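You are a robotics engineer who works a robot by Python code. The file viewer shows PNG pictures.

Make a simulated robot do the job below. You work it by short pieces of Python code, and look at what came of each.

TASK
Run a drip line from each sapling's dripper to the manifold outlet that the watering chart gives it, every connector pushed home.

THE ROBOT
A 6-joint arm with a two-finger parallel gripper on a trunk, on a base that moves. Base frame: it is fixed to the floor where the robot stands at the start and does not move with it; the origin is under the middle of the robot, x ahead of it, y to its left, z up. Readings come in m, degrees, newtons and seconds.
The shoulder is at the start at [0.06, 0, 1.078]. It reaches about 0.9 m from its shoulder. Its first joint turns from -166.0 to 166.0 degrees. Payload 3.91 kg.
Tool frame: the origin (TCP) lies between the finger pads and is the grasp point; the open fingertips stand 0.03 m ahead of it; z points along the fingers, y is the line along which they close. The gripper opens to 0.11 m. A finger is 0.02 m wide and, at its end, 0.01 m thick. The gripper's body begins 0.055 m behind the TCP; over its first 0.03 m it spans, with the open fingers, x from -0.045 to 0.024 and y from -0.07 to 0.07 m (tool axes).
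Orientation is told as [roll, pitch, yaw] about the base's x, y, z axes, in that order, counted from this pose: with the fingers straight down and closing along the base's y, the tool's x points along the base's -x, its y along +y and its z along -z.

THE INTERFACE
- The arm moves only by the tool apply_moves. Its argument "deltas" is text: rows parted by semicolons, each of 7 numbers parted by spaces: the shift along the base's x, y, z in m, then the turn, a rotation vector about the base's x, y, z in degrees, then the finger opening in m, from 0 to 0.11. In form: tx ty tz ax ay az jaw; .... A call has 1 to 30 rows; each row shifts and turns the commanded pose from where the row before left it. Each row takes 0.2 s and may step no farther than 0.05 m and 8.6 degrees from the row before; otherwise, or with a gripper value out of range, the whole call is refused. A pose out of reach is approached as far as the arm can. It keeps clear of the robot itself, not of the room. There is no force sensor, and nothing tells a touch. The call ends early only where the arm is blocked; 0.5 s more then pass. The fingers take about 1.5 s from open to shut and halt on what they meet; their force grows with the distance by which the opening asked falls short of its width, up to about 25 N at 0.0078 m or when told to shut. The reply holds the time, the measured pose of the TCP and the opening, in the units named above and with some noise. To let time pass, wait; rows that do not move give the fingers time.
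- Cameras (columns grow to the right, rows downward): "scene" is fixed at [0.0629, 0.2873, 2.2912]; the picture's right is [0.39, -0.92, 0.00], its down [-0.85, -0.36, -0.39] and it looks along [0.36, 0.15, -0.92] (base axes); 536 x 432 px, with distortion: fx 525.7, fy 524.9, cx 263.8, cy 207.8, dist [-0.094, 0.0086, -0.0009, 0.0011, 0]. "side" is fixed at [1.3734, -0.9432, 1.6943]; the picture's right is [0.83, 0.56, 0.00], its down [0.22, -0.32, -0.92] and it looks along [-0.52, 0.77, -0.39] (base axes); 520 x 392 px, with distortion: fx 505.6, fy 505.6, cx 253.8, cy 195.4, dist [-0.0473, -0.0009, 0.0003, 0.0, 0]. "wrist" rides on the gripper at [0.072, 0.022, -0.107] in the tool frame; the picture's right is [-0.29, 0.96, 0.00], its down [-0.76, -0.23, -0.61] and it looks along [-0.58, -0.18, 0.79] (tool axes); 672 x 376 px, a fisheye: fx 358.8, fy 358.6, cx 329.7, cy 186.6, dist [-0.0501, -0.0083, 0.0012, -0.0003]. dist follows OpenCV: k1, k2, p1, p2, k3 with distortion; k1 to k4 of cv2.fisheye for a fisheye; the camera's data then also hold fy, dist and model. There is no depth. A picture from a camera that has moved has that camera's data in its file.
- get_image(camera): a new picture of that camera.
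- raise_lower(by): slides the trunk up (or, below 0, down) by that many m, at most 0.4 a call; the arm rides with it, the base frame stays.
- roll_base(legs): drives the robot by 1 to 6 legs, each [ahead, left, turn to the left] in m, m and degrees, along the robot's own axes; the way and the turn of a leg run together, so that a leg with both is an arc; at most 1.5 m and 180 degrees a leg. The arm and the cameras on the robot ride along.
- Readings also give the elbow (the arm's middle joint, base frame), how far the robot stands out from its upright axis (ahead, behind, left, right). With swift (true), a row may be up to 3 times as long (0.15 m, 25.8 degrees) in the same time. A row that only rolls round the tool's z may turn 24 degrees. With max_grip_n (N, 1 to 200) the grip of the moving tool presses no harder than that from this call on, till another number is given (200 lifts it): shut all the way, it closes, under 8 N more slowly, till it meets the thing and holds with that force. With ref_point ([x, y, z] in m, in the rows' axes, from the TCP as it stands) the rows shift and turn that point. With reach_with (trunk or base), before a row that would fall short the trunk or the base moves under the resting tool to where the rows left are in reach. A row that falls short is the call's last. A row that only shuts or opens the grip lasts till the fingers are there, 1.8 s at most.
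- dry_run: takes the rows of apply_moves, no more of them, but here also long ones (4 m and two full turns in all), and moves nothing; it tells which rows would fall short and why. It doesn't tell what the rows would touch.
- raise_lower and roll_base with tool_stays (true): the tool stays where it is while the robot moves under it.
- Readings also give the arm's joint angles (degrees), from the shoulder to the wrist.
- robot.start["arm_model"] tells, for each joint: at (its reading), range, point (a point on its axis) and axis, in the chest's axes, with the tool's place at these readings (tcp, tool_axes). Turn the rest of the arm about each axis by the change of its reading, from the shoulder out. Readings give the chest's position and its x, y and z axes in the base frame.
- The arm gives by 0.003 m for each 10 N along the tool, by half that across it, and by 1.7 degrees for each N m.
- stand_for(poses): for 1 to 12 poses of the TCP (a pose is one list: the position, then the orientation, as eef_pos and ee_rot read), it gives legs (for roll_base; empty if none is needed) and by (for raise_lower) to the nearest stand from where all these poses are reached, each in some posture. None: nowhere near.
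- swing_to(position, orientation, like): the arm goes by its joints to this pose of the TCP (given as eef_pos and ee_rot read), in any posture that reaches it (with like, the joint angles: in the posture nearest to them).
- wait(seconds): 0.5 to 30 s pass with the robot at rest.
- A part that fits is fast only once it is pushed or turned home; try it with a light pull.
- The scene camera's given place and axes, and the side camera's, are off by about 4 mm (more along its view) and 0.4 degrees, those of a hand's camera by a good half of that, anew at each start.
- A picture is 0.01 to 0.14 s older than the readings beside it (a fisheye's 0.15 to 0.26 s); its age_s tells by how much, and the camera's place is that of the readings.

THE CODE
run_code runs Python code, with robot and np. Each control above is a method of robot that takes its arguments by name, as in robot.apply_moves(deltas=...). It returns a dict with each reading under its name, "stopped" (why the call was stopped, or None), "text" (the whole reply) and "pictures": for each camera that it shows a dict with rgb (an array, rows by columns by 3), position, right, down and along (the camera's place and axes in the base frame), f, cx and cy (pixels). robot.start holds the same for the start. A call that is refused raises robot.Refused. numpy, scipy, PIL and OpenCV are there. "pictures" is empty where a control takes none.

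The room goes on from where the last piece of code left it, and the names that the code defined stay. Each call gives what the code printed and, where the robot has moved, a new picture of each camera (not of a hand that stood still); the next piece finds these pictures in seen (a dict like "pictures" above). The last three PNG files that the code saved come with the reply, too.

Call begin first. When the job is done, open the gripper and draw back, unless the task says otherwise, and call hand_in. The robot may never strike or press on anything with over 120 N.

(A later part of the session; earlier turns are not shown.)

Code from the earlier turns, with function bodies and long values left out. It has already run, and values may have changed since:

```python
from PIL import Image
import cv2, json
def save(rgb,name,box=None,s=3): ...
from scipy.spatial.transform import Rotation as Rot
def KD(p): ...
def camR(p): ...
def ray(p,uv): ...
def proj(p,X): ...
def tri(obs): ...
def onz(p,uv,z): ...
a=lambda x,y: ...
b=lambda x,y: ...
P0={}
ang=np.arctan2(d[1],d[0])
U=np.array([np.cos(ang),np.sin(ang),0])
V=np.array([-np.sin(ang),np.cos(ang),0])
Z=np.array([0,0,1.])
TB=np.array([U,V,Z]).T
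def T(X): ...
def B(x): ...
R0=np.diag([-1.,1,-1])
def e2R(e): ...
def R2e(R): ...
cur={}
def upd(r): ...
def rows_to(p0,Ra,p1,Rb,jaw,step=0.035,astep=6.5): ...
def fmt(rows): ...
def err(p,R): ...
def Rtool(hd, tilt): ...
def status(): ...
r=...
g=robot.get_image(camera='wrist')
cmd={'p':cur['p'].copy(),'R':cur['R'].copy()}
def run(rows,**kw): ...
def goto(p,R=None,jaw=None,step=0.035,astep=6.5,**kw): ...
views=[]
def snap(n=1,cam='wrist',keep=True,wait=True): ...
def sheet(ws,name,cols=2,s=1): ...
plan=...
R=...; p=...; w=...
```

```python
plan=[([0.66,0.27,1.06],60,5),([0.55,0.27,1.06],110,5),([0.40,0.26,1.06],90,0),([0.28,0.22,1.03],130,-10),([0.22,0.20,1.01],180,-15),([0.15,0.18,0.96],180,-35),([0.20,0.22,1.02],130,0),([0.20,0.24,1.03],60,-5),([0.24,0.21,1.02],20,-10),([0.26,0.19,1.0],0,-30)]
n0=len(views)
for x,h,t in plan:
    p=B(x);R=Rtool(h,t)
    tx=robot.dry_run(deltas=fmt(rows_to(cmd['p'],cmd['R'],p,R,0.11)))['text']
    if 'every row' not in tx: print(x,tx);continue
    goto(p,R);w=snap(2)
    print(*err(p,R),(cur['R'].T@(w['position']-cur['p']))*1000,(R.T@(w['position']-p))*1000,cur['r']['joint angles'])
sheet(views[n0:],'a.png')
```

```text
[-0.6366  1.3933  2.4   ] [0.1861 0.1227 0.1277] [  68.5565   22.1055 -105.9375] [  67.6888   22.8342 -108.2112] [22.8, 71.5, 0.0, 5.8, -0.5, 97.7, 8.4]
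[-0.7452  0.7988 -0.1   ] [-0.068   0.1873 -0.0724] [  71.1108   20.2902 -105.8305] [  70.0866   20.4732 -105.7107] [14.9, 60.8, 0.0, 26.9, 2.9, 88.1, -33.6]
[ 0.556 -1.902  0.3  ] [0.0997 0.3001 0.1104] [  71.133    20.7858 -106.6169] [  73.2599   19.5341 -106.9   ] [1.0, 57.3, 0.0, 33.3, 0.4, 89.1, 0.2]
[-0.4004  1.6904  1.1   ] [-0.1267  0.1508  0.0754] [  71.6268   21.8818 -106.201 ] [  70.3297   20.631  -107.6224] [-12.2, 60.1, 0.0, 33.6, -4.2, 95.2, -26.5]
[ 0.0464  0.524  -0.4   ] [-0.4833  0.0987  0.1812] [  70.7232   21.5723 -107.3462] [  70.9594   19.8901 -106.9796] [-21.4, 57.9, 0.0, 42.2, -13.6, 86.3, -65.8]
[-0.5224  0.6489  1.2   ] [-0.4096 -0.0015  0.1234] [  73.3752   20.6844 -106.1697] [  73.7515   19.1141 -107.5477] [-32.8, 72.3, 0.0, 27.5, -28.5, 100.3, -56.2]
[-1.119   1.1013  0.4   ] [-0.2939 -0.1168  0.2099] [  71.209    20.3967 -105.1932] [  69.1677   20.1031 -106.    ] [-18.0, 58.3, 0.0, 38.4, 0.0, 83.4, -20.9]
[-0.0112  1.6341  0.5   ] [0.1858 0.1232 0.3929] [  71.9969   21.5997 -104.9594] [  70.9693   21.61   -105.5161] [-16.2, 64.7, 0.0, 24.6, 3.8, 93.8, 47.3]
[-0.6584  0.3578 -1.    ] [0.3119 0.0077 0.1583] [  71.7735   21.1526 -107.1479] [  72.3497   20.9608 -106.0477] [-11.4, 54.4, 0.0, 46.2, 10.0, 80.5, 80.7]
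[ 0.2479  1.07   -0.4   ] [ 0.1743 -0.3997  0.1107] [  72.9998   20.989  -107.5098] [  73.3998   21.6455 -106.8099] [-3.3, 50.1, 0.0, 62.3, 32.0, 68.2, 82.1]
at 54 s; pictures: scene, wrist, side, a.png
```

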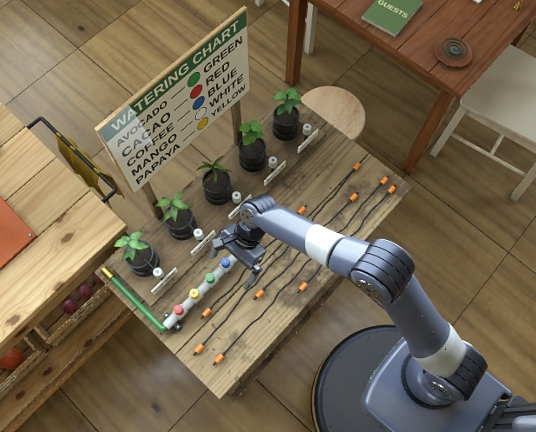

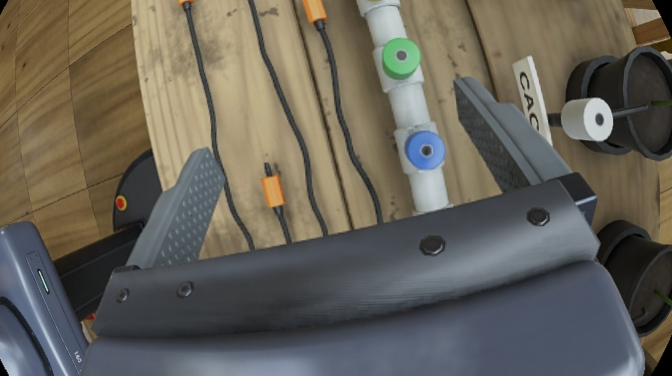

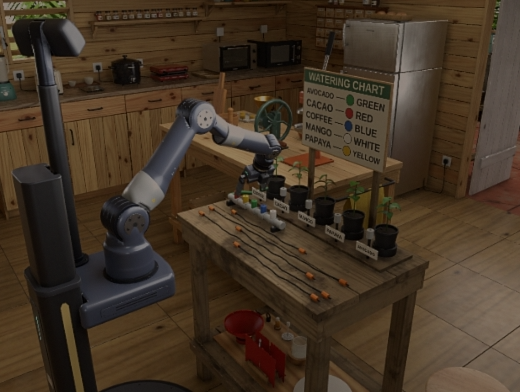

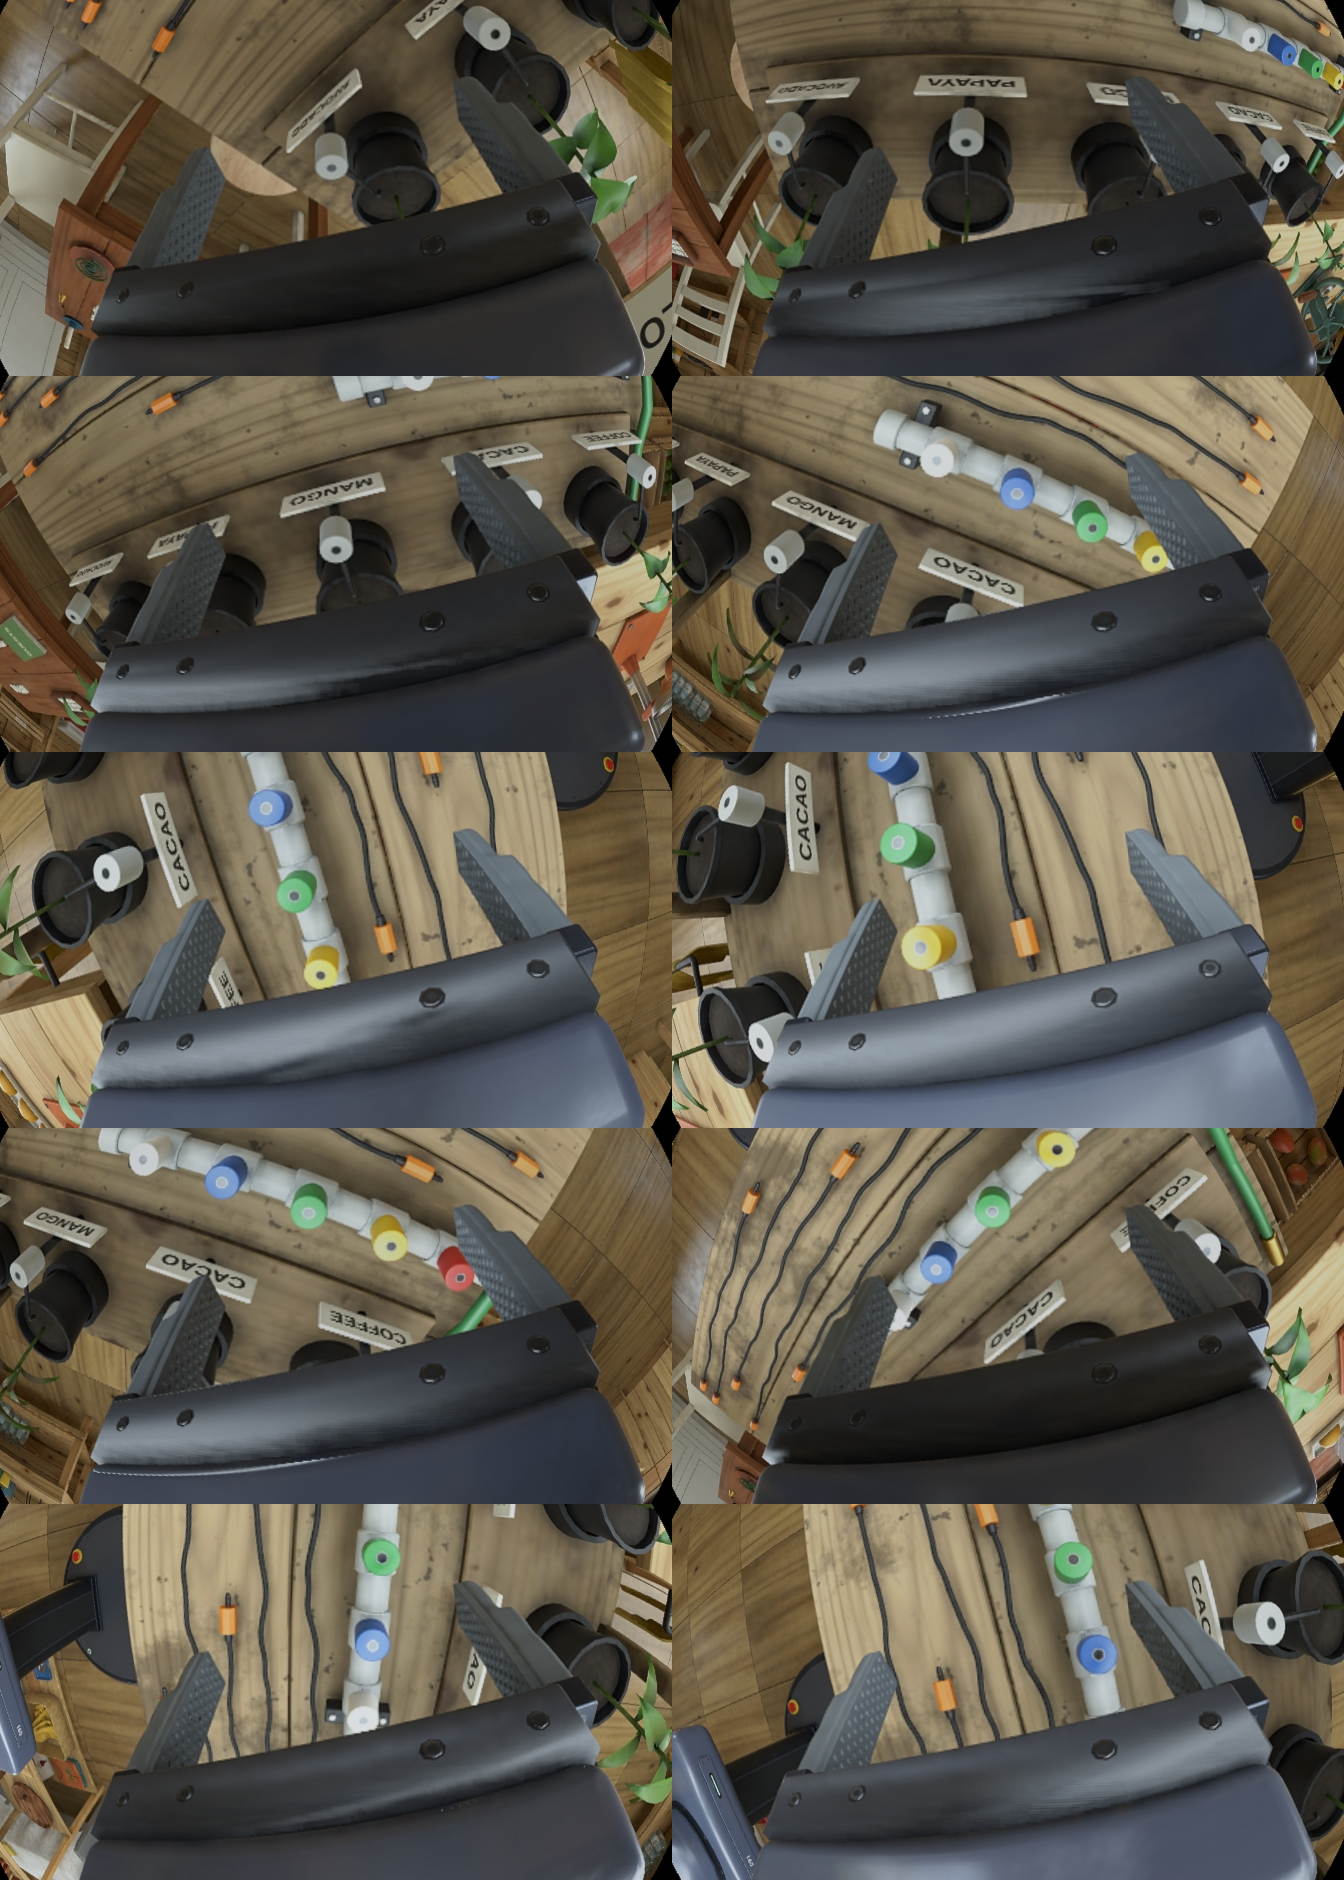

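```python
from PIL import ImageDraw
from scipy import ndimage as ndi
from scipy.optimize import least_squares, minimize
SOCK=['red','yellow','green','blue','white','coffee','cacao','mango','papaya','avocado']
def rect(w,C,half=0.025,res=0.00025,ax=(None,None)):
    A=U if ax[0] is None else ax[0]; Bv=V if ax[1] is None else ax[1]
    n=int(round(half/res)); g=np.arange(-n,n+1)*res
    gx,gy=np.meshgrid(g,-g)
    X=C+gx[...,None]*A+gy[...,None]*Bv
    uv=proj(w,X.reshape(-1,3)).reshape(2*n+1,2*n+1,2).astype(np.float32)
    return cv2.remap(w['rgb'],uv[...,0],uv[...,1],cv2.INTER_CUBIC)
gm=np.zeros((376,672),np.uint8)
cv2.fillPoly(gm,[np.array([(90,376),(92,320),(112,268),(150,205),(190,152),(208,145),(226,178),(205,250),(500,192),(455,110),(452,78),(472,74),(520,105),(580,172),(600,200),(602,260),(650,376)])],1)
def detect(w,C,rt=0.0118,srch=36):
    im=rect(w,C).astype(np.float32); n=100
    im=cv2.GaussianBlur(im,(0,0),1.2)
    gx=cv2.Sobel(im,cv2.CV_32F,1,0)/8;gy=cv2.Sobel(im,cv2.CV_32F,0,1)/8
    th=np.linspace(0,2*np.pi,48,endpoint=False);c,s=np.cos(th),np.sin(th)
    def score(cx,cy,r):
        x=(cx[...,None]+r*c).astype(np.float32);y=(cy[...,None]+r*s).astype(np.float32)
        x=x.reshape(-1,48);y=y.reshape(-1,48)
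        g=cv2.remap(gx,x,y,cv2.INTER_LINEAR)*c[None,:,None]+cv2.remap(gy,x,y,cv2.INTER_LINEAR)*s[None,:,None]
        return np.sqrt(np.linalg.norm(g,axis=2)).mean(1)
    def tot(cx,cy): return score(cx,cy,rt/0.00025)+0.5*np.maximum(score(cx,cy,0.0028/0.00025),score(cx,cy,0.0044/0.00025))
    gg=np.arange(-srch,srch+1,1.0);cx,cy=np.meshgrid(gg+n,gg+n);cx=cx.ravel();cy=cy.ravel()
    sc=tot(cx,cy);i=sc.argmax()
    g2=np.arange(-1.5,1.6,0.25);ax_,ay_=np.meshgrid(g2+cx[i],g2+cy[i]);ax_=ax_.ravel();ay_=ay_.ravel();sc=tot(ax_,ay_);j=sc.argmax()
    X=C+(ax_[j]-n)*0.00025*U-(ay_[j]-n)*0.00025*V
    rs=np.arange(6,60,0.5);prof=np.array([score(ax_[j:j+1],ay_[j:j+1],r)[0] for r in rs])
    return X,sc[j],(ax_[j],ay_[j]),rs[rs>35][prof[rs>35].argmax()]*0.25,prof
def visible(w,C,maxd=0.32,mask=True):
    th=np.linspace(0,2*np.pi,8,endpoint=False)
    uv=proj(w,C+0.011*(np.outer(np.cos(th),U)+np.outer(np.sin(th),V)))
    d=w['position']-C
    if np.linalg.norm(d)>maxd or d[2]/np.linalg.norm(d)<0.35 or -d@w['along']<0.05: return False
    if (uv<2).any() or (uv[:,0]>669).any() or (uv[:,1]>373).any(): return False
    return not (mask and gm[uv[:,1].astype(int),uv[:,0].astype(int)].any())
def detect_all(PS,vs,srch=36,rt=0.0118):
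    obs=[];tiles=[]
    for i,w in enumerate(vs):
        for k in SOCK:
            if not visible(w,PS[k]): continue
            X,sc,c,rr,prof=detect(w,PS[k],rt=rt,srch=srch)
            im=Image.fromarray(rect(w,PS[k]));d=ImageDraw.Draw(im);R_=rt/0.00025
            d.ellipse([c[0]-R_,c[1]-R_,c[0]+R_,c[1]+R_],outline=(255,0,255));d.ellipse([c[0]-1,c[1]-1,c[0]+1,c[1]+1],fill=(255,0,255))
            d.text((25,25),'%d: v%d %s %.1f r%.1f'%(len(obs),i,k[:3],sc,rr),fill=(255,255,0))
            tiles.append(np.array(im)[22:-22,22:-22]);obs.append((i,k,proj(w,X),sc,rr))
    return obs,tiles
obs,tiles=detect_all(P0,views)
sheet(tiles,'a.png',cols=9);print(len(obs))
```

```text
51
at 54 s; pictures: a.png
```

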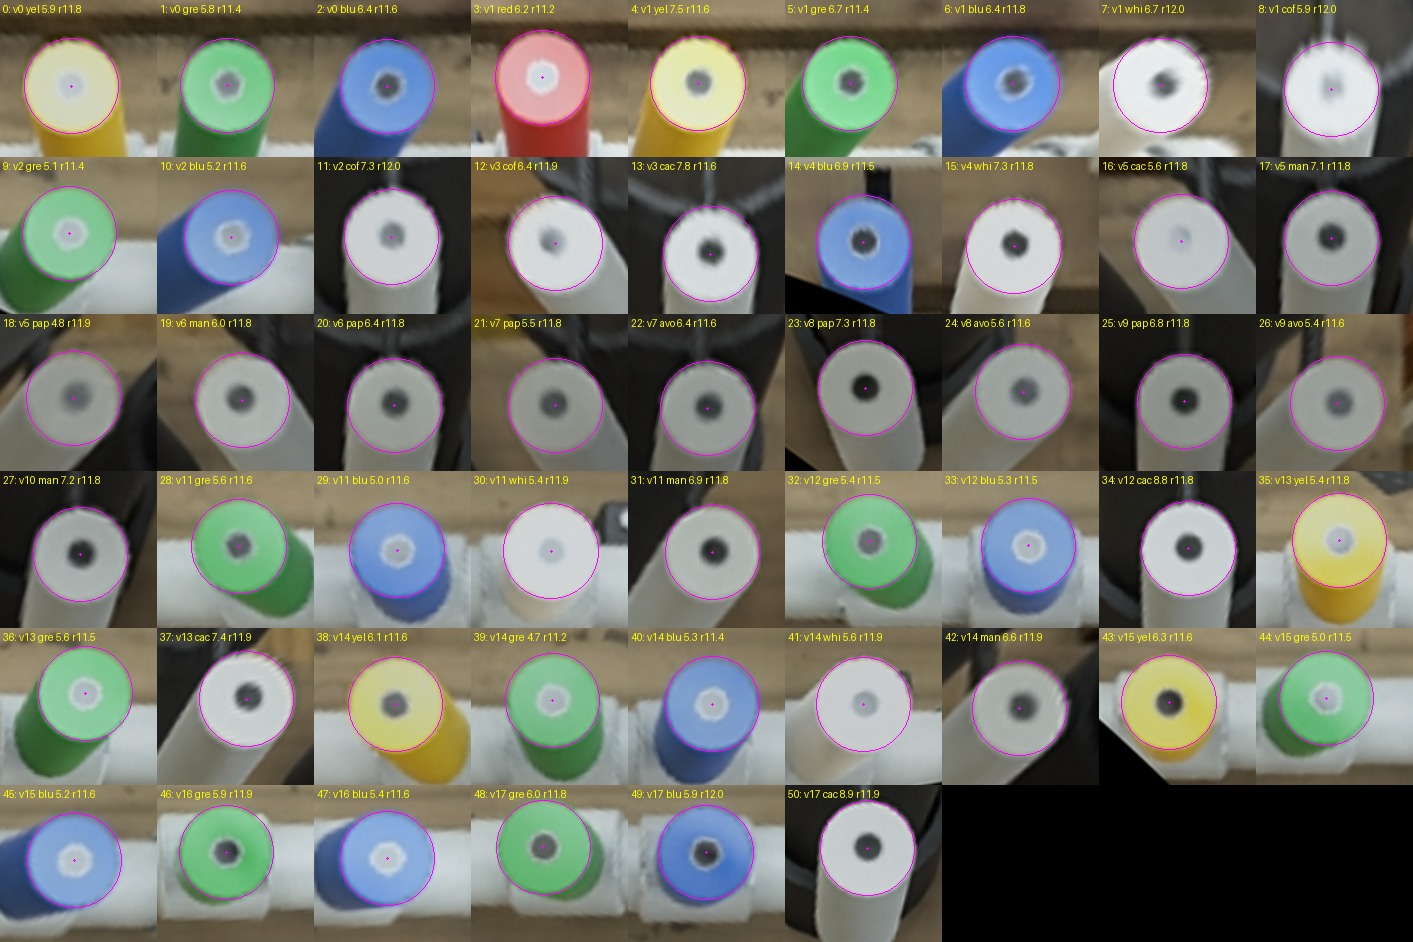

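```python
HE_t=np.array([0.072,0.022,-0.107])
HE_R=Rot.from_matrix([w['R'].T@camR(w) for w in views]).mean().as_matrix()
HE_t=np.mean([w['R'].T@(w['position']-w['p']) for w in views],0);print(HE_t,HE_R)
def toolpose(w,src):
    if src=='cam':
        R=camR(w['raw'] if 'raw' in w else w)@HE_R.T; return (w['raw'] if 'raw' in w else w)['position']-R@HE_t,R
    if src=='eef': return w['p'],w['R']
    if src=='cmd': return w['cp'],w['cR']
def mkcam(w,p,R,he):
    Rc=R@HE_R@Rot.from_rotvec(he[3:]).as_matrix()
    c=dict(w);c['raw']=w.get('raw',w);c.update(position=p+R@(HE_t+he[:3]),right=Rc[:,0],down=Rc[:,1],along=Rc[:,2]);return c
for src in ['cam','eef','cmd']:
    def res(x):
        he=x[:6];X=x[6:].reshape(-1,3);o=[]
        cs=[mkcam(w,*toolpose(w,src),he) for w in views]
        for i,k,uv,sc,rr in obs: o+=list(proj(cs[i],X[SOCK.index(k)])-uv)
        o+=list(he[:3]/0.003)+list(he[3:]/0.005)+list((X-np.array([P0[k] for k in SOCK])).ravel()/0.01)
        return np.array(o)
    s=least_squares(res,np.r_[np.zeros(6),np.array([P0[k] for k in SOCK]).ravel()],x_scale=0.001)
    print(src,np.sqrt(np.mean(s.fun[:2*len(obs)]**2)),s.x[:3]*1000,np.degrees(s.x[3:6]))
    print(T(s.x[6:].reshape(-1,3)).T)
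```

```text
[ 0.0714  0.0215 -0.1061] [[-0.29   -0.7598 -0.5819]
 [ 0.957  -0.2305 -0.176 ]
 [-0.0005 -0.608   0.794 ]]
cam 0.6617991128143165 [-1.4438  0.5709  1.1208] [-0.2811 -0.2804 -0.0733]
[[0.088  0.1483 0.2082 0.2683 0.3283 0.1185 0.2685 0.4182 0.5688 0.7189]
 [0.234  0.237  0.2359 0.2358 0.2361 0.3356 0.3336 0.3338 0.3344 0.3335]
 [0.9121 0.9083 0.9099 0.9097 0.9095 0.9563 0.9585 0.9578 0.9571 0.9576]]
eef 0.6596243759257867 [-0.2879 -0.8194  1.0872] [-0.3027  0.0069  0.0598]
[[0.089  0.1484 0.2087 0.2689 0.3288 0.1192 0.2692 0.419  0.5684 0.7182]
 [0.2336 0.2362 0.2357 0.2356 0.2357 0.334  0.3344 0.3331 0.3311 0.3314]
 [0.9117 0.9089 0.9092 0.9094 0.9092 0.9574 0.9569 0.9574 0.9587 0.9576]]
cmd 1.0051153772769215 [-1.5168 -0.7945  1.3801] [-0.1122  0.0923 -0.009 ]
[[0.09   0.1488 0.2087 0.2688 0.3284 0.1192 0.2689 0.4181 0.5694 0.7186]
 [0.2331 0.2347 0.2348 0.2348 0.2341 0.3351 0.3321 0.3329 0.3317 0.3305]
 [0.9112 0.9101 0.9095 0.9092 0.9094 0.9554 0.9575 0.957  0.9572 0.9577]]
at 54 s; pictures: none, as the robot has not moved
```

```python
def fused(w):
    w0=w.get('raw',w)
    Rc=camR(w0)@HE_R.T; pc=w0['position']-Rc@HE_t
    R=Rot.from_matrix([Rc,w['R'],w['cR']]).mean([0.4,0.4,0.2]).as_matrix()
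    return 0.42*pc+0.42*w['p']+0.16*w['cp'],R
FP=[fused(w) for w in views]
for w in views:
    pc,Rc=toolpose(w,'cam');print((pc-w['p'])@TB*1000,Rot.from_matrix(Rc@w['R'].T).as_rotvec(degrees=True)@TB,'|',(pc-w['cp'])@TB*1000,Rot.from_matrix(Rc@w['cR'].T).as_rotvec(degrees=True)@TB)
nv=len(views)
def res(x,pv=True):
    he=x[:6];X=x[6:36].reshape(-1,3);dv=x[36:].reshape(-1,6);o=[]
    cs=[mkcam(w,FP[i][0]+dv[i,:3],Rot.from_rotvec(dv[i,3:]).as_matrix()@FP[i][1],he) for i,w in enumerate(views)]
    for i,k,uv,sc,rr in obs: o+=list((proj(cs[i],X[SOCK.index(k)])-uv)/0.3)
    o+=list(he[:3]/0.0025)+list(he[3:]/0.004)+list((X-np.array([P0[k] for k in SOCK])).ravel()/0.01)
    o+=list((dv[:,:3]/0.0005).ravel())+list((dv[:,3:]/0.002).ravel())
    Xt=T(X)
    for g in (Xt[:5],Xt[5:]): o+=list((np.diff(g,2,axis=0)/0.0002).ravel())+list(np.diff(g[:,2])/0.0002)
    return np.array(o)
s=least_squares(res,np.r_[np.zeros(6),np.array([P0[k] for k in SOCK]).ravel(),np.zeros(6*nv)],x_scale=0.001)
print(np.sqrt(np.mean(s.fun[:2*len(obs)]**2))*0.3,s.x[:3]*1000,np.degrees(s.x[3:6]))
cov=np.linalg.inv(s.jac.T@s.jac);print(np.sqrt(np.diag(cov))[:12]*1000)
print(T(s.x[6:36].reshape(-1,3)).T);print(s.x[36:].reshape(-1,6).std(0)*1000)
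HE=s.x[:6].copy();PS={k:s.x[6:36].reshape(-1,3)[i] for i,k in enumerate(SOCK)}
print(HE_t+HE[:3])
```

```text
[-0.2176 -0.1755 -0.6324] [-0.0699  0.0674 -0.0182] | [-0.1048  0.1539 -0.8324] [-0.0699  0.166   0.1092]
[-0.7274  0.4487 -0.7563] [ 0.0152 -0.0316 -0.0196] | [-1.6255  1.8169 -0.7563] [0.0155 0.3309 0.0597]
[-0.3019  1.1658 -1.0333] [ 0.0135  0.145  -0.0137] | [ 0.0301  1.4031 -0.3333] [ 0.3134 -0.048  -0.0562]
[-0.2831 -0.2825 -0.4879] [-0.1052 -0.0648  0.027 ] | [-1.3026  0.1472  1.5121] [ 0.0954 -0.2365  0.4371]
[-0.158  -1.214   0.3116] [ 0.0611 -0.0007  0.0482] | [-0.2818 -0.0004  1.3116] [ 0.4612 -0.0706  0.0874]
[-2.1586 -0.4406  0.1136] [0.0057 0.0002 0.0697] | [ 0.5731  3.1147 -0.4864] [0.0054 0.0908 0.4221]
[-0.3843  0.0321  0.7422] [-0.0157 -0.008  -0.0481] | [-0.5853  0.6754 -1.0578] [-0.0161  0.1733  0.3466]
[ 0.5438  1.4252 -0.8574] [-0.0208 -0.0369  0.0586] | [-1.0196 -0.2435  0.6426] [-0.0215  0.1444  0.4533]
[ 0.968   2.392  -0.0399] [-0.1568 -0.0004 -0.1015] | [0.3313 3.7853 2.3601] [0.0294 0.1223 0.0261]
[ 0.8768  0.7933 -0.1145] [ 0.075  -0.03    0.1298] | [ 0.1316  1.5922 -0.2145] [0.0068 0.1572 0.0575]
[0.6702 0.5099 0.7135] [ 0.1251 -0.0365  0.0706] | [ 1.2262 -1.3921  1.0135] [0.2246 0.2635 0.1814]
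[-0.2343 -0.4314  0.1789] [-0.018   0.0776 -0.1043] | [-0.6347  1.259   1.2789] [-0.1445  0.2285 -0.0289]
[-0.9055  0.133   1.08  ] [ 0.1031 -0.0279 -0.0097] | [-0.8591  0.6571  0.68  ] [-0.3802  0.0707  0.1714]
[1.2792 0.9042 1.2286] [ 0.0467  0.1407 -0.0625] | [0.7568 1.5531 2.4286] [-0.3627  0.1394  0.0614]
[ 0.6395  0.9347 -0.7907] [ 0.0528  0.0514 -0.0203] | [-0.4796  2.0361 -0.3907] [-0.241  -0.0654  0.1896]
[-0.3828 -0.7346 -1.0926] [-0.0575 -0.0058 -0.0865] | [-0.3939  0.8994 -0.5926] [0.1284 0.1175 0.3063]
[-0.2523 -0.3227  1.0396] [-0.0229  0.0898  0.102 ] | [-0.9106  0.0351  0.0396] [0.289  0.0978 0.26  ]
[-0.736  -0.3785  2.0254] [ 0.0534  0.0159 -0.0249] | [-0.4881  0.6915  1.6254] [ 0.2276 -0.3839  0.0856]
0.0886507135842216 [-1.099  -0.2837  1.1422] [-0.2477 -0.077  -0.0178]
[0.4528 0.3522 0.5044 2.0403 1.3561 0.9922 0.3333 0.4026 0.5025 0.2502 0.28   0.4701]
[[0.0885 0.1485 0.2085 0.2685 0.3283 0.1188 0.2687 0.4187 0.5687 0.7186]
 [0.2359 0.2357 0.2356 0.2355 0.2354 0.3342 0.3337 0.3333 0.3328 0.3323]
 [0.9098 0.9098 0.9098 0.9098 0.9097 0.9573 0.9574 0.9574 0.9574 0.9575]]
[0.2465 0.211  0.2936 0.549  0.4315 0.5811]
[ 0.0703  0.0212 -0.1049]
at 54 s; pictures: none, as the robot has not moved
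```

```python
def cal(w): return mkcam(w,*fused(w),HE)
def look(n=2):
    return cal(snap(n,keep=False))
goto(B([0.40,0.16,1.02]),Rtool(0,-10))
goto(B([0.50,0.17,0.98]),Rtool(90,0))
w1=look()
goto(B([0.53,0.165,0.93]),Rtool(90,-10),jaw=0.11);w2=look()
goto(B([0.53,0.19,0.94]),Rtool(180,-40),jaw=0.04);w3=look();status()
sheet([w1,w2,w3],'a.png')
C=P0['1R']
sheet([rect(w,C,0.04,0.0002) for w in (w1,w2,w3)],'b.png',cols=3)
```

```text
t 65.5 tcp(table) [0.5299 0.1907 0.9394] rot [0.6, 40.0, 160.3] w 0.0398 q [0.5, 57.2, 0.0, 64.7, -44.5, 66.8, -67.9]
at 66 s; pictures: scene, wrist, side, a.png, b.png
```

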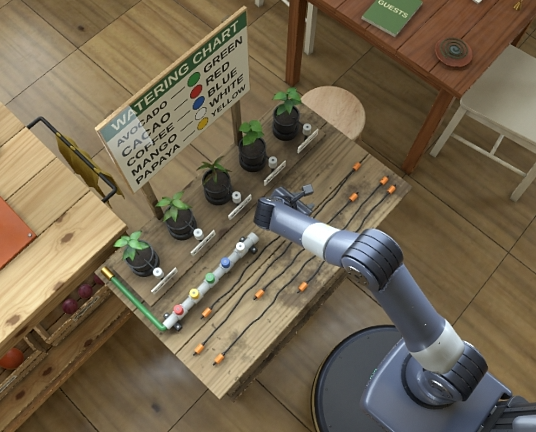

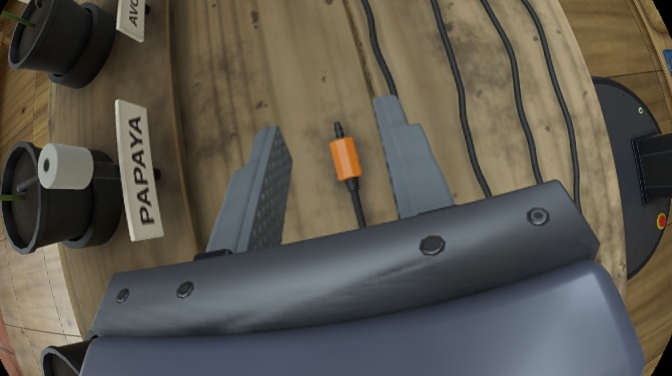

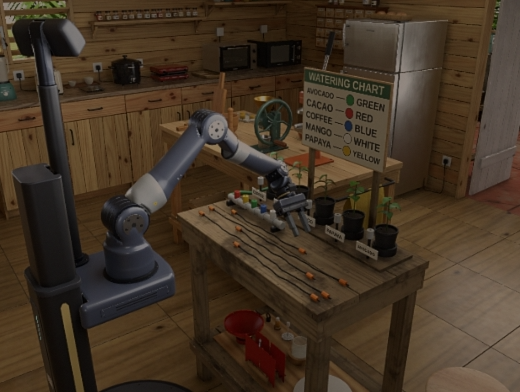

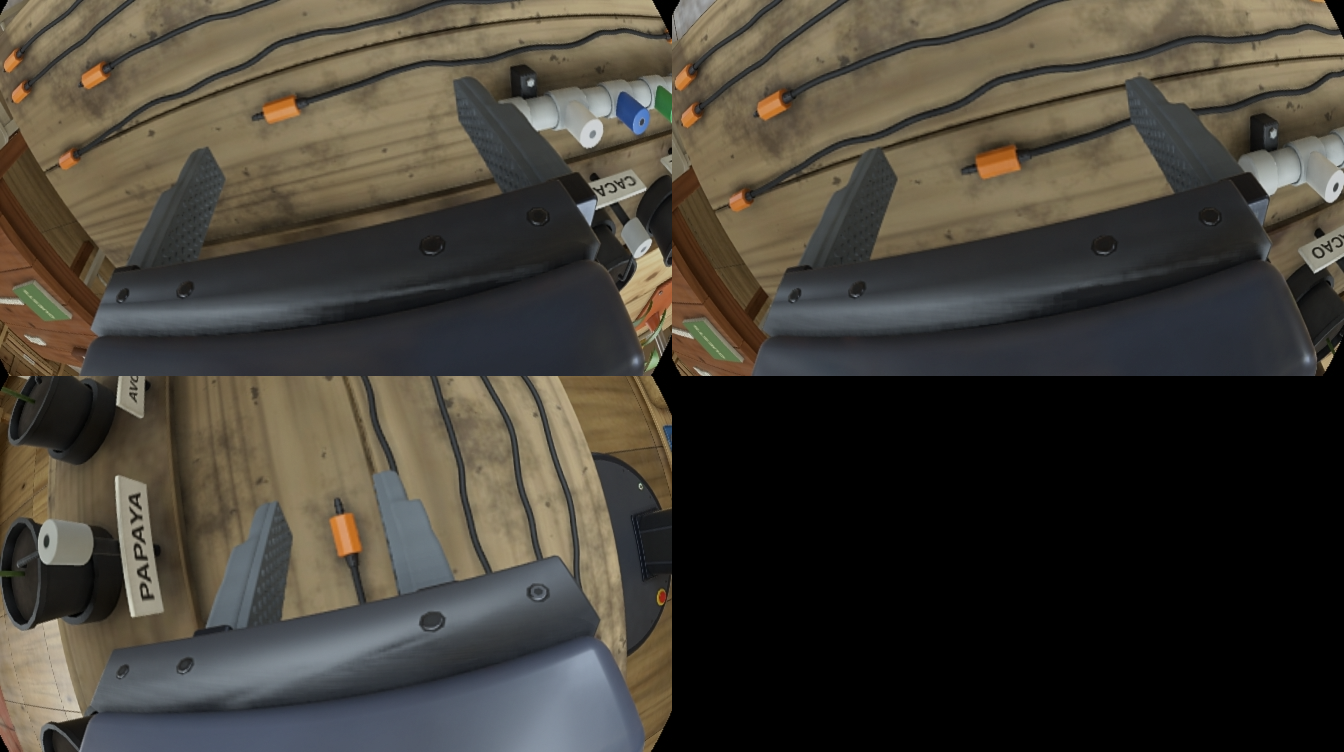

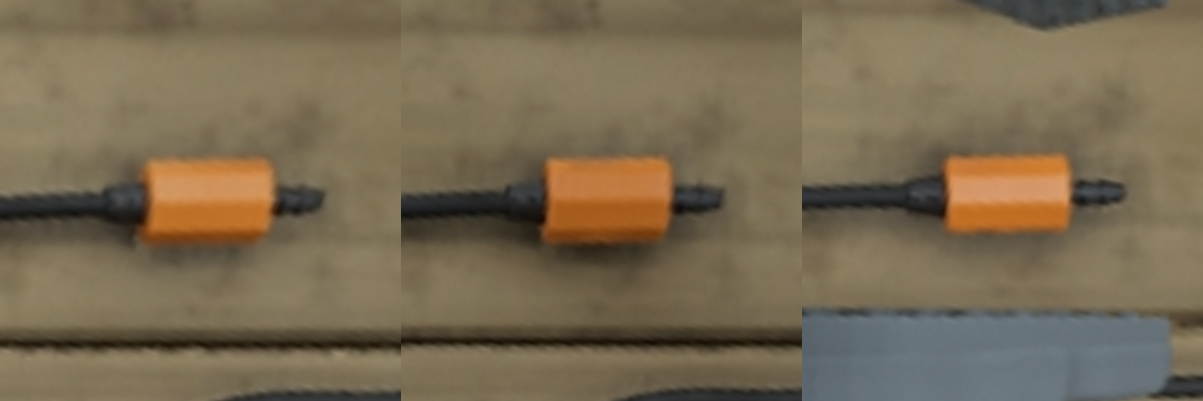

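```python
def ncc_z(wa,wb,C,zs,half=0.03):
    out=[]
    for z in zs:
        c=np.array([C[0],C[1],z])
        A=cv2.cvtColor(rect(wa,c,half,0.0005),cv2.COLOR_RGB2GRAY).astype(np.float32);Bm=cv2.cvtColor(rect(wb,c,half,0.0005),cv2.COLOR_RGB2GRAY).astype(np.float32)
        A=cv2.GaussianBlur(A,(0,0),1)-cv2.GaussianBlur(A,(0,0),6);Bm=cv2.GaussianBlur(Bm,(0,0),1)-cv2.GaussianBlur(Bm,(0,0),6)
        m=cv2.matchTemplate(A,Bm[6:-6,6:-6],cv2.TM_CCOEFF_NORMED);j=np.unravel_index(m.argmax(),m.shape)
        out.append((round(z,4),round(float(m[6,6]),2),round(float(m.max()),2),(int(j[1])-6,int(j[0])-6)))
    return out
for x in ([0.58,0.2,0],[0.6,0.17,0]):
  for pr in ((w1,w3),(w2,w3),(w1,w2)):
    print(ncc_z(*pr,B(x),np.arange(0.836,0.845,0.002),0.018))
# barb tip triangulation
def unrect(w,C,px,half,res): return proj(w,C+(px[0]*res-half)*U-(px[1]*res-half)*V)
X,e=tri([(w1,unrect(w1,C,(326,199),.04,.0002)),(w2,unrect(w2,C,(725-401,198),.04,.0002)),(w3,unrect(w3,C,(1126-802,192),.04,.0002))]);print(T(X),e)
fw=[]
for j in (0.11,0.07,0.04,0.016,0.0):
    run([[0,0,0,0,0,0,j]]);fw.append(look(3));print(cur['w'])
def tcam(w=None):
    d=dict(views[0] if w is None else w);return mkcam(d,np.zeros(3),np.eye(3),HE)
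def overlay(w,segs,box,s=4,cam=None):
    im=Image.fromarray(w['rgb']).crop(box);im=im.resize((im.width*s,im.height*s),Image.BICUBIC);d=ImageDraw.Draw(im)
    for pts,col in segs:
        uv=(proj(w if cam is None else cam,np.array(pts))+0.5-np.array(box[:2]))*s-0.5
        if len(uv)==1: x,y=uv[0];d.ellipse([x-2,y-2,x+2,y+2],fill=col)
        else: d.line([tuple(q) for q in uv],fill=col)
    return np.array(im)
def fingersegs(wd):
    o=[]
    for sg in (-1,1):
        y=sg*wd/2;o.append(([[0.01,y,0],[0.01,y,0.03],[-0.01,y,0.03],[-0.01,y,0]],(255,0,255)));o.append(([[0.01,y,0.03],[0.01,y+sg*0.01,0.03]],(255,0,255)))
    return o
sheet([overlay(w,fingersegs(w['w']),(170,60,520,260),2*1,tcam(w)) for w in fw],'a.png',cols=2)
sheet([overlay(w,fingersegs(w['w']),(240,80,420,230),4,tcam(w)) for w in fw[2:]],'b.png',cols=2)
```

```text
[(np.float64(0.836), 0.31, 0.79, (4, -5)), (np.float64(0.838), 0.43, 0.79, (3, -4)), (np.float64(0.84), 0.55, 0.78, (3, -3)), (np.float64(0.842), 0.69, 0.77, (2, -1)), (np.float64(0.844), 0.75, 0.77, (1, 0))]
[(np.float64(0.836), 0.31, 0.79, (2, -6)), (np.float64(0.838), 0.39, 0.78, (2, -5)), (np.float64(0.84), 0.5, 0.78, (1, -3)), (np.float64(0.842), 0.63, 0.78, (1, -2)), (np.float64(0.844), 0.75, 0.77, (1, -1))]
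[(np.float64(0.836), 0.85, 0.96, (2, 1)), (np.float64(0.838), 0.88, 0.97, (2, 1)), (np.float64(0.84), 0.9, 0.97, (1, 1)), (np.float64(0.842), 0.91, 0.98, (1, 1)), (np.float64(0.844), 0.93, 0.97, (1, 1))]
[(np.float64(0.836), 0.83, 0.9, (-6, -1)), (np.float64(0.838), 0.87, 0.89, (-6, 0)), (np.float64(0.84), 0.78, 0.89, (-6, 2)), (np.float64(0.842), 0.57, 0.88, (-6, 3)), (np.float64(0.844), 0.28, 0.87, (-6, 4))]
[(np.float64(0.836), 0.79, 0.91, (-6, -1)), (np.float64(0.838), 0.87, 0.91, (-6, 0)), (np.float64(0.84), 0.85, 0.91, (-6, 1)), (np.float64(0.842), 0.69, 0.9, (-6, 2)), (np.float64(0.844), 0.44, 0.89, (-6, 3))]
[(np.float64(0.836), 0.97, 0.98, (-5, 1)), (np.float64(0.838), 0.97, 0.98, (-5, 1)), (np.float64(0.84), 0.96, 0.98, (-4, 1)), (np.float64(0.842), 0.94, 0.97, (-4, 1)), (np.float64(0.844), 0.93, 0.96, (-3, 1))]
[0.5696 0.1953 0.8473] [0.7, 0.2, 0.6]
0.1102
0.0698
0.0401
0.0163
0.0
at 73 s; pictures: scene, wrist, side, a.png, b.png
```

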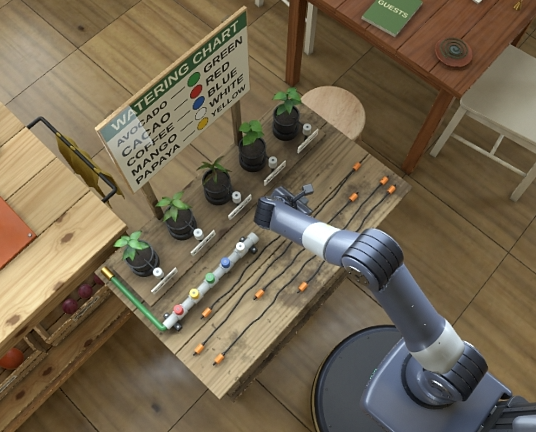

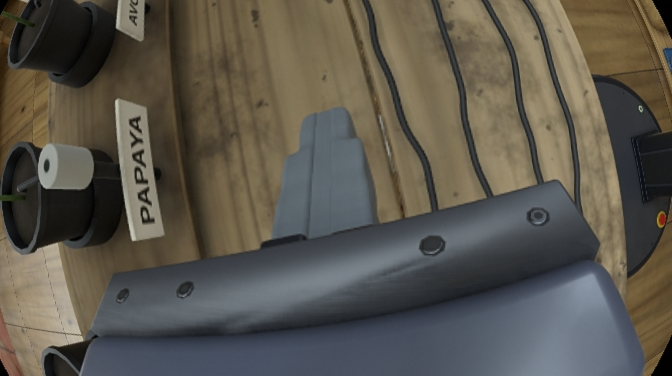

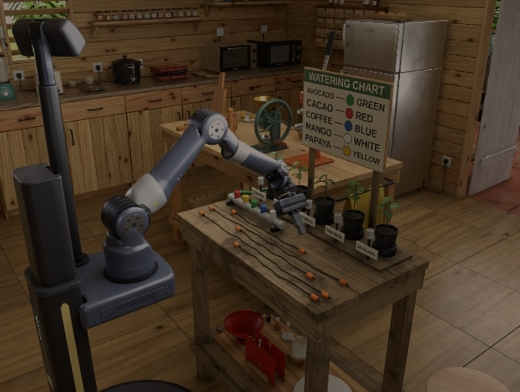

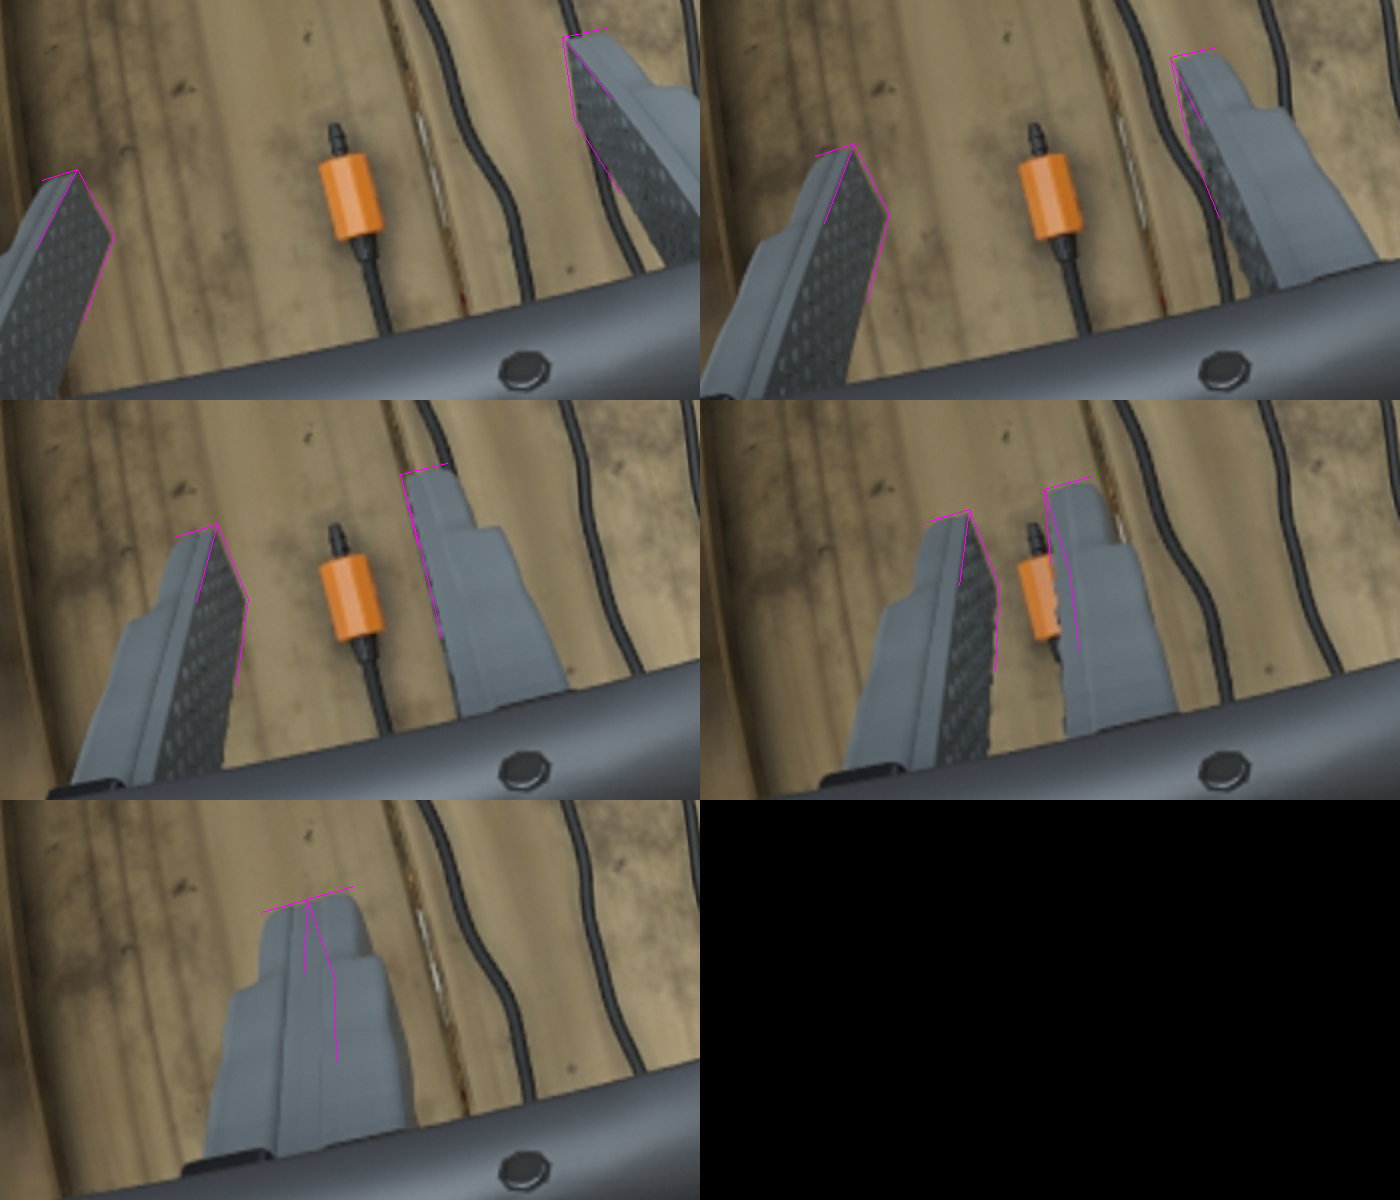

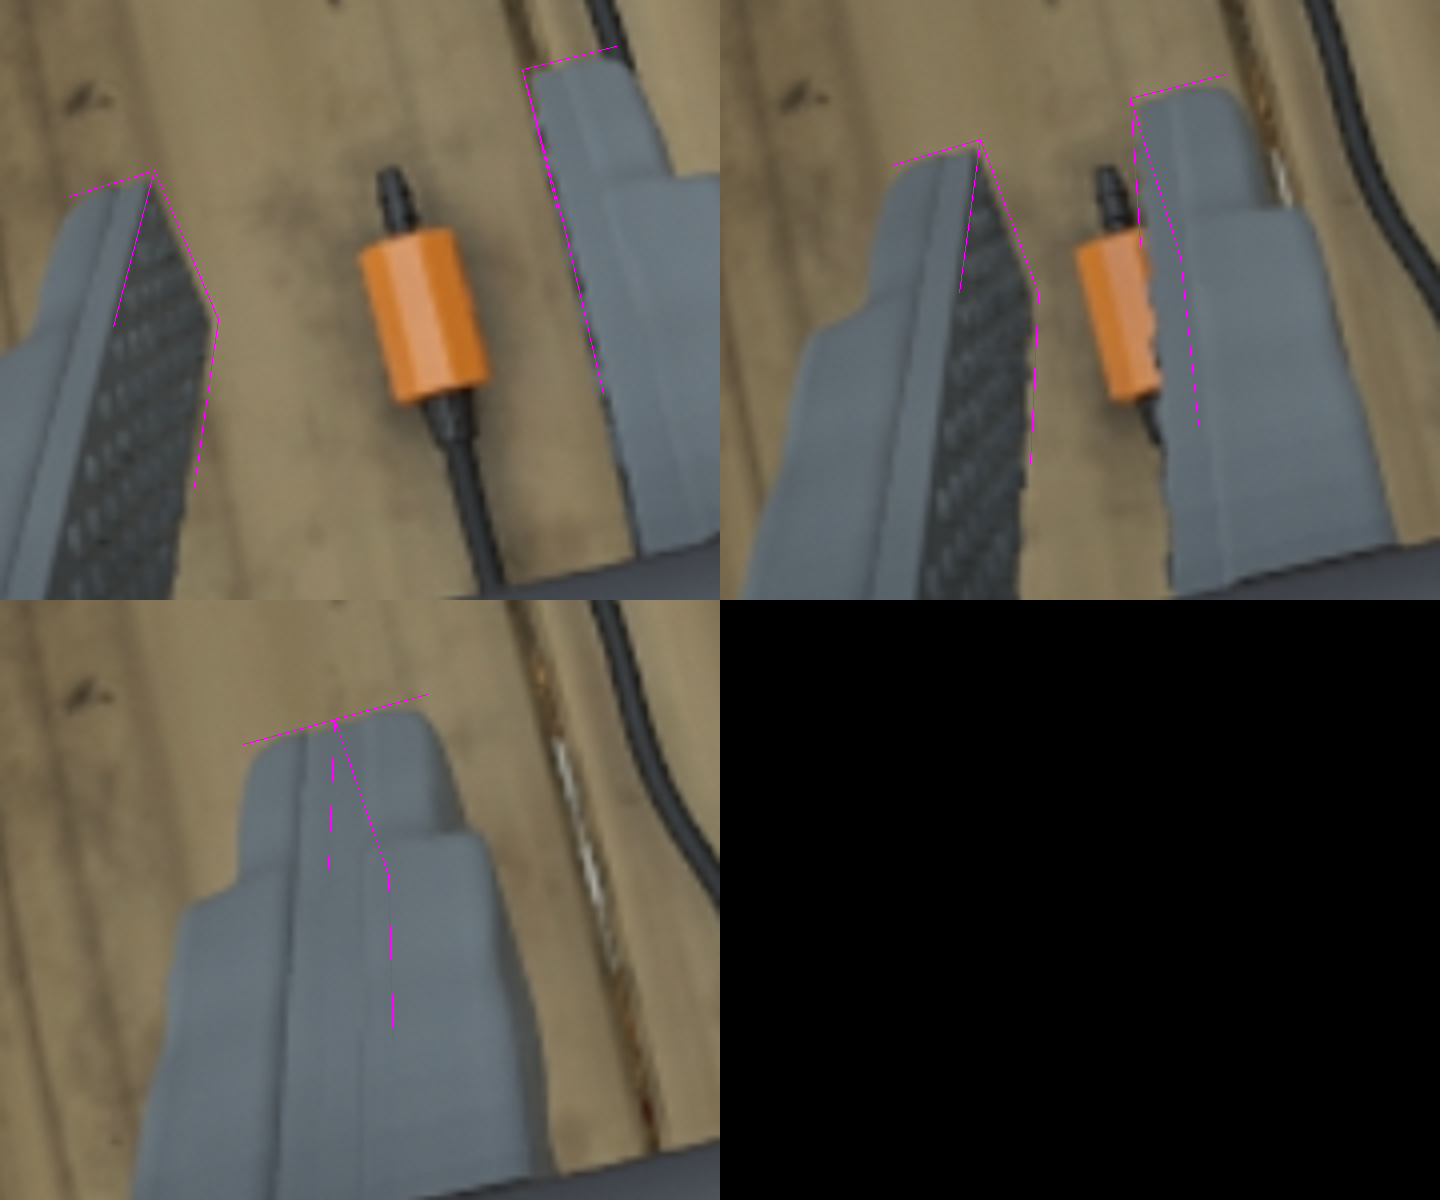

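```python
ZT=0.840;ZC=0.848;TH=45.
def dirv(b): return np.cos(np.radians(b))*U+np.sin(np.radians(b))*V
def pick_pose(C,b,h0=0.002,th=None,back=0.006):
    th=TH if th is None else th
    R=Rtool(b+180,-th);low=np.array([C[0],C[1],C[2]-(ZC-ZT)+h0])-dirv(b)*back
    return low-R@np.array([-0.01,0,0.03]),R
def orange(rgb):
    hsv=cv2.cvtColor(rgb,cv2.COLOR_RGB2HSV).astype(int);r,g,bl=[rgb[...,i].astype(float) for i in range(3)]
    return ((r-g)/(r+g+1)>0.125)&(r>70)&(hsv[...,0]>=5)&(hsv[...,0]<=17)
def find_conn(w,C,b,half=0.04,res=0.0002,name='c.png'):
    C=np.array(C,float);im=rect(w,C,half,res);m=orange(im)
    m=ndi.binary_opening(ndi.binary_fill_holes(ndi.binary_closing(m,iterations=3)),iterations=3)
    lab,n=ndi.label(m);N=round(half/res)
    cands=[(np.hypot(*(np.array(ndi.center_of_mass(lab==i))-N)),i) for i in range(1,n+1) if (lab==i).sum()*res*res>1.5e-4]
    i=min(cands)[1];ys,xs=np.nonzero(lab==i)
    pts=np.c_[xs-N,N-ys]*res
    # heading: narrowest width near the prior
    bs=np.arange(b-40,b+40,0.25);ws=[np.ptp(np.percentile(pts@np.array([-np.sin(np.radians(t)),np.cos(np.radians(t))]),[0.3,99.7])) for t in bs]
    bb=bs[np.argmin(ndi.gaussian_filter1d(ws,6))]
    a2=np.array([np.cos(np.radians(bb)),np.sin(np.radians(bb))]);n2=np.array([-a2[1],a2[0]])
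    c2=pts.mean(0);Cn=C+c2[0]*U+c2[1]*V
    L=np.ptp(np.percentile(pts@a2,[0.5,99.5]))
    I=Image.fromarray(im);d=ImageDraw.Draw(I);px=lambda q:(N+q[0]/res,N-q[1]/res)
    d.line([px(c2+s1*0.012*a2+s2*0.008*n2) for s1,s2 in((1,1),(1,-1),(-1,-1),(-1,1),(1,1))],fill=(0,255,255));d.line([px(c2),px(c2+0.023*a2)],fill=(0,255,255))
    I.resize((I.width*2,I.height*2),Image.BICUBIC).save(name)
    print('conn',T(Cn),'head',bb,'width %.1f len %.1f'%(min(ws)*1000,L*1000))
    return Cn,bb
C=P0['1R'].copy();C[2]=ZC
C,bb=find_conn(fw[0],C,0)
p,R=pick_pose(C,bb);print(T(p))
run([[0,0,0,0,0,0,0.032]]);cur['jaw']=0.032
goto(p+Z*0.025,R);w=look(3);C,bb=find_conn(w,C,bb);status()
```

```text
conn [0.545  0.1947 0.848 ] head 1.5 width 16.1 len 26.1
[0.5249 0.1941 0.8703]
conn [0.5455 0.1955 0.848 ] head 1.25 width 16.0 len 26.7
t 74.6 tcp(table) [0.525  0.1964 0.8955] rot [0.8, 44.8, 162.1] w 0.0319 q [-1.2, 63.2, 0.0, 63.8, -50.6, 65.6, -61.9]
at 75 s; pictures: scene, wrist, side, c.png
```

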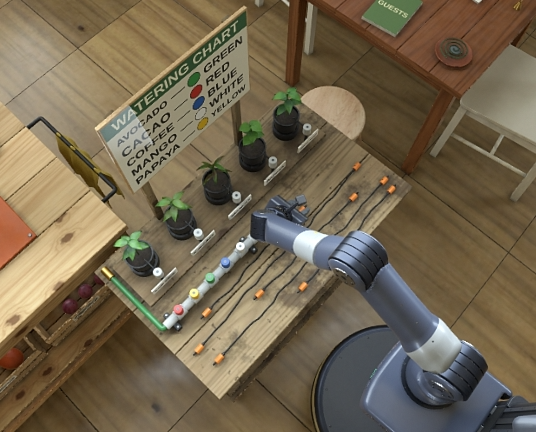

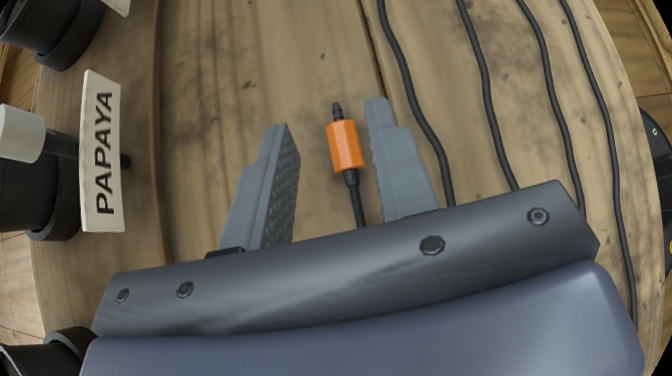

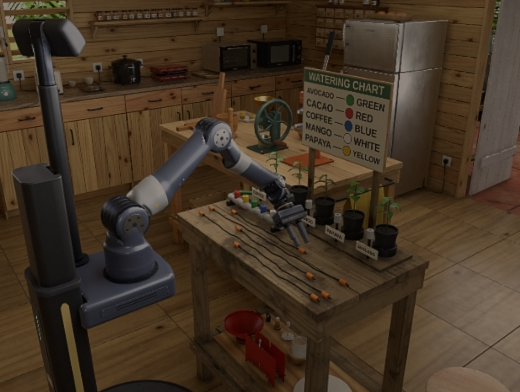

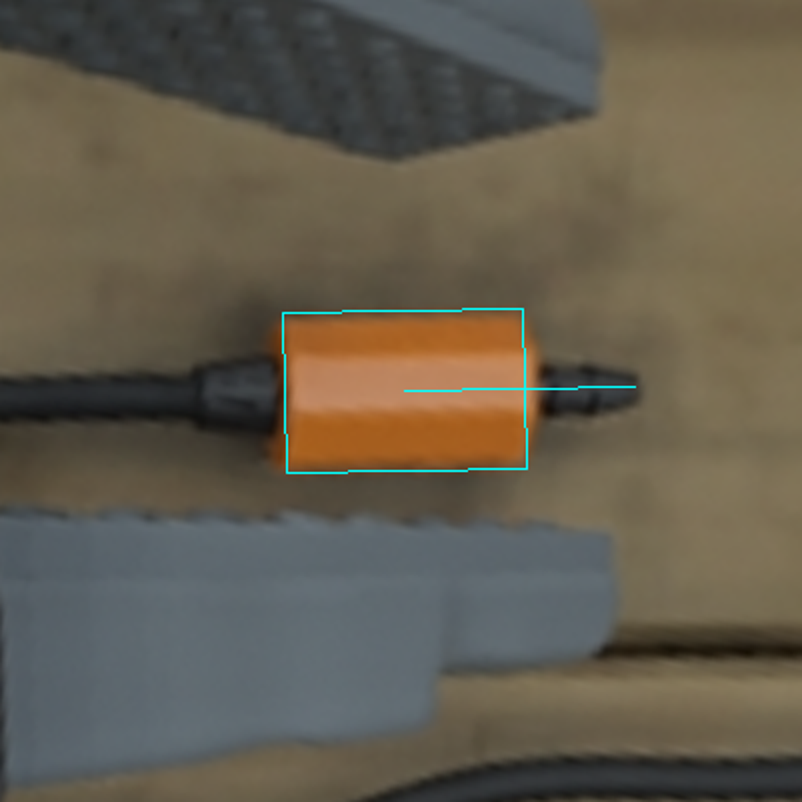

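```python
def est(w): return fused(w)
p,R=pick_pose(C,bb)
goto(p+Z*0.006,R,step=0.01);w=look(2);pe,Re=est(w);print('pose err',(pe-p-Z*0.006)@TB*1000,Rot.from_matrix(Re@R.T).as_rotvec(degrees=True)@TB)
dp=(p+Z*0.006-pe);dR=R@Re.T
goto(p+0.7*dp,dR@R,step=0.006);wa=look(3);pe,Re=est(wa);print('pose err',(pe-p)@TB*1000,Rot.from_matrix(Re@R.T).as_rotvec(degrees=True)@TB)
C2,b2=find_conn(wa,C,bb)
cur['jaw']=0;run([[0,0,0,0,0,0,0]]);wb=look(3);status()
sheet([overlay(x,[],(270,70,420,220),4) for x in (wa,wb)],'a.png')
```

```text
pose err [-0.7553  0.6921 -0.1905] [-0.3495  0.0473 -0.0253]
pose err [ 0.3012 -0.0726  0.9377] [ 0.2248 -0.0822 -0.0727]
conn [0.5455 0.1948 0.848 ] head 1.5 width 16.2 len 27.4
t 78.2 tcp(table) [0.5254 0.1951 0.8714] rot [-0.1, 45.1, 160.9] w 0.0143 q [-1.2, 66.0, 0.0, 63.6, -52.0, 64.0, -58.7]
at 78 s; pictures: scene, wrist, side, c.png, a.png
```

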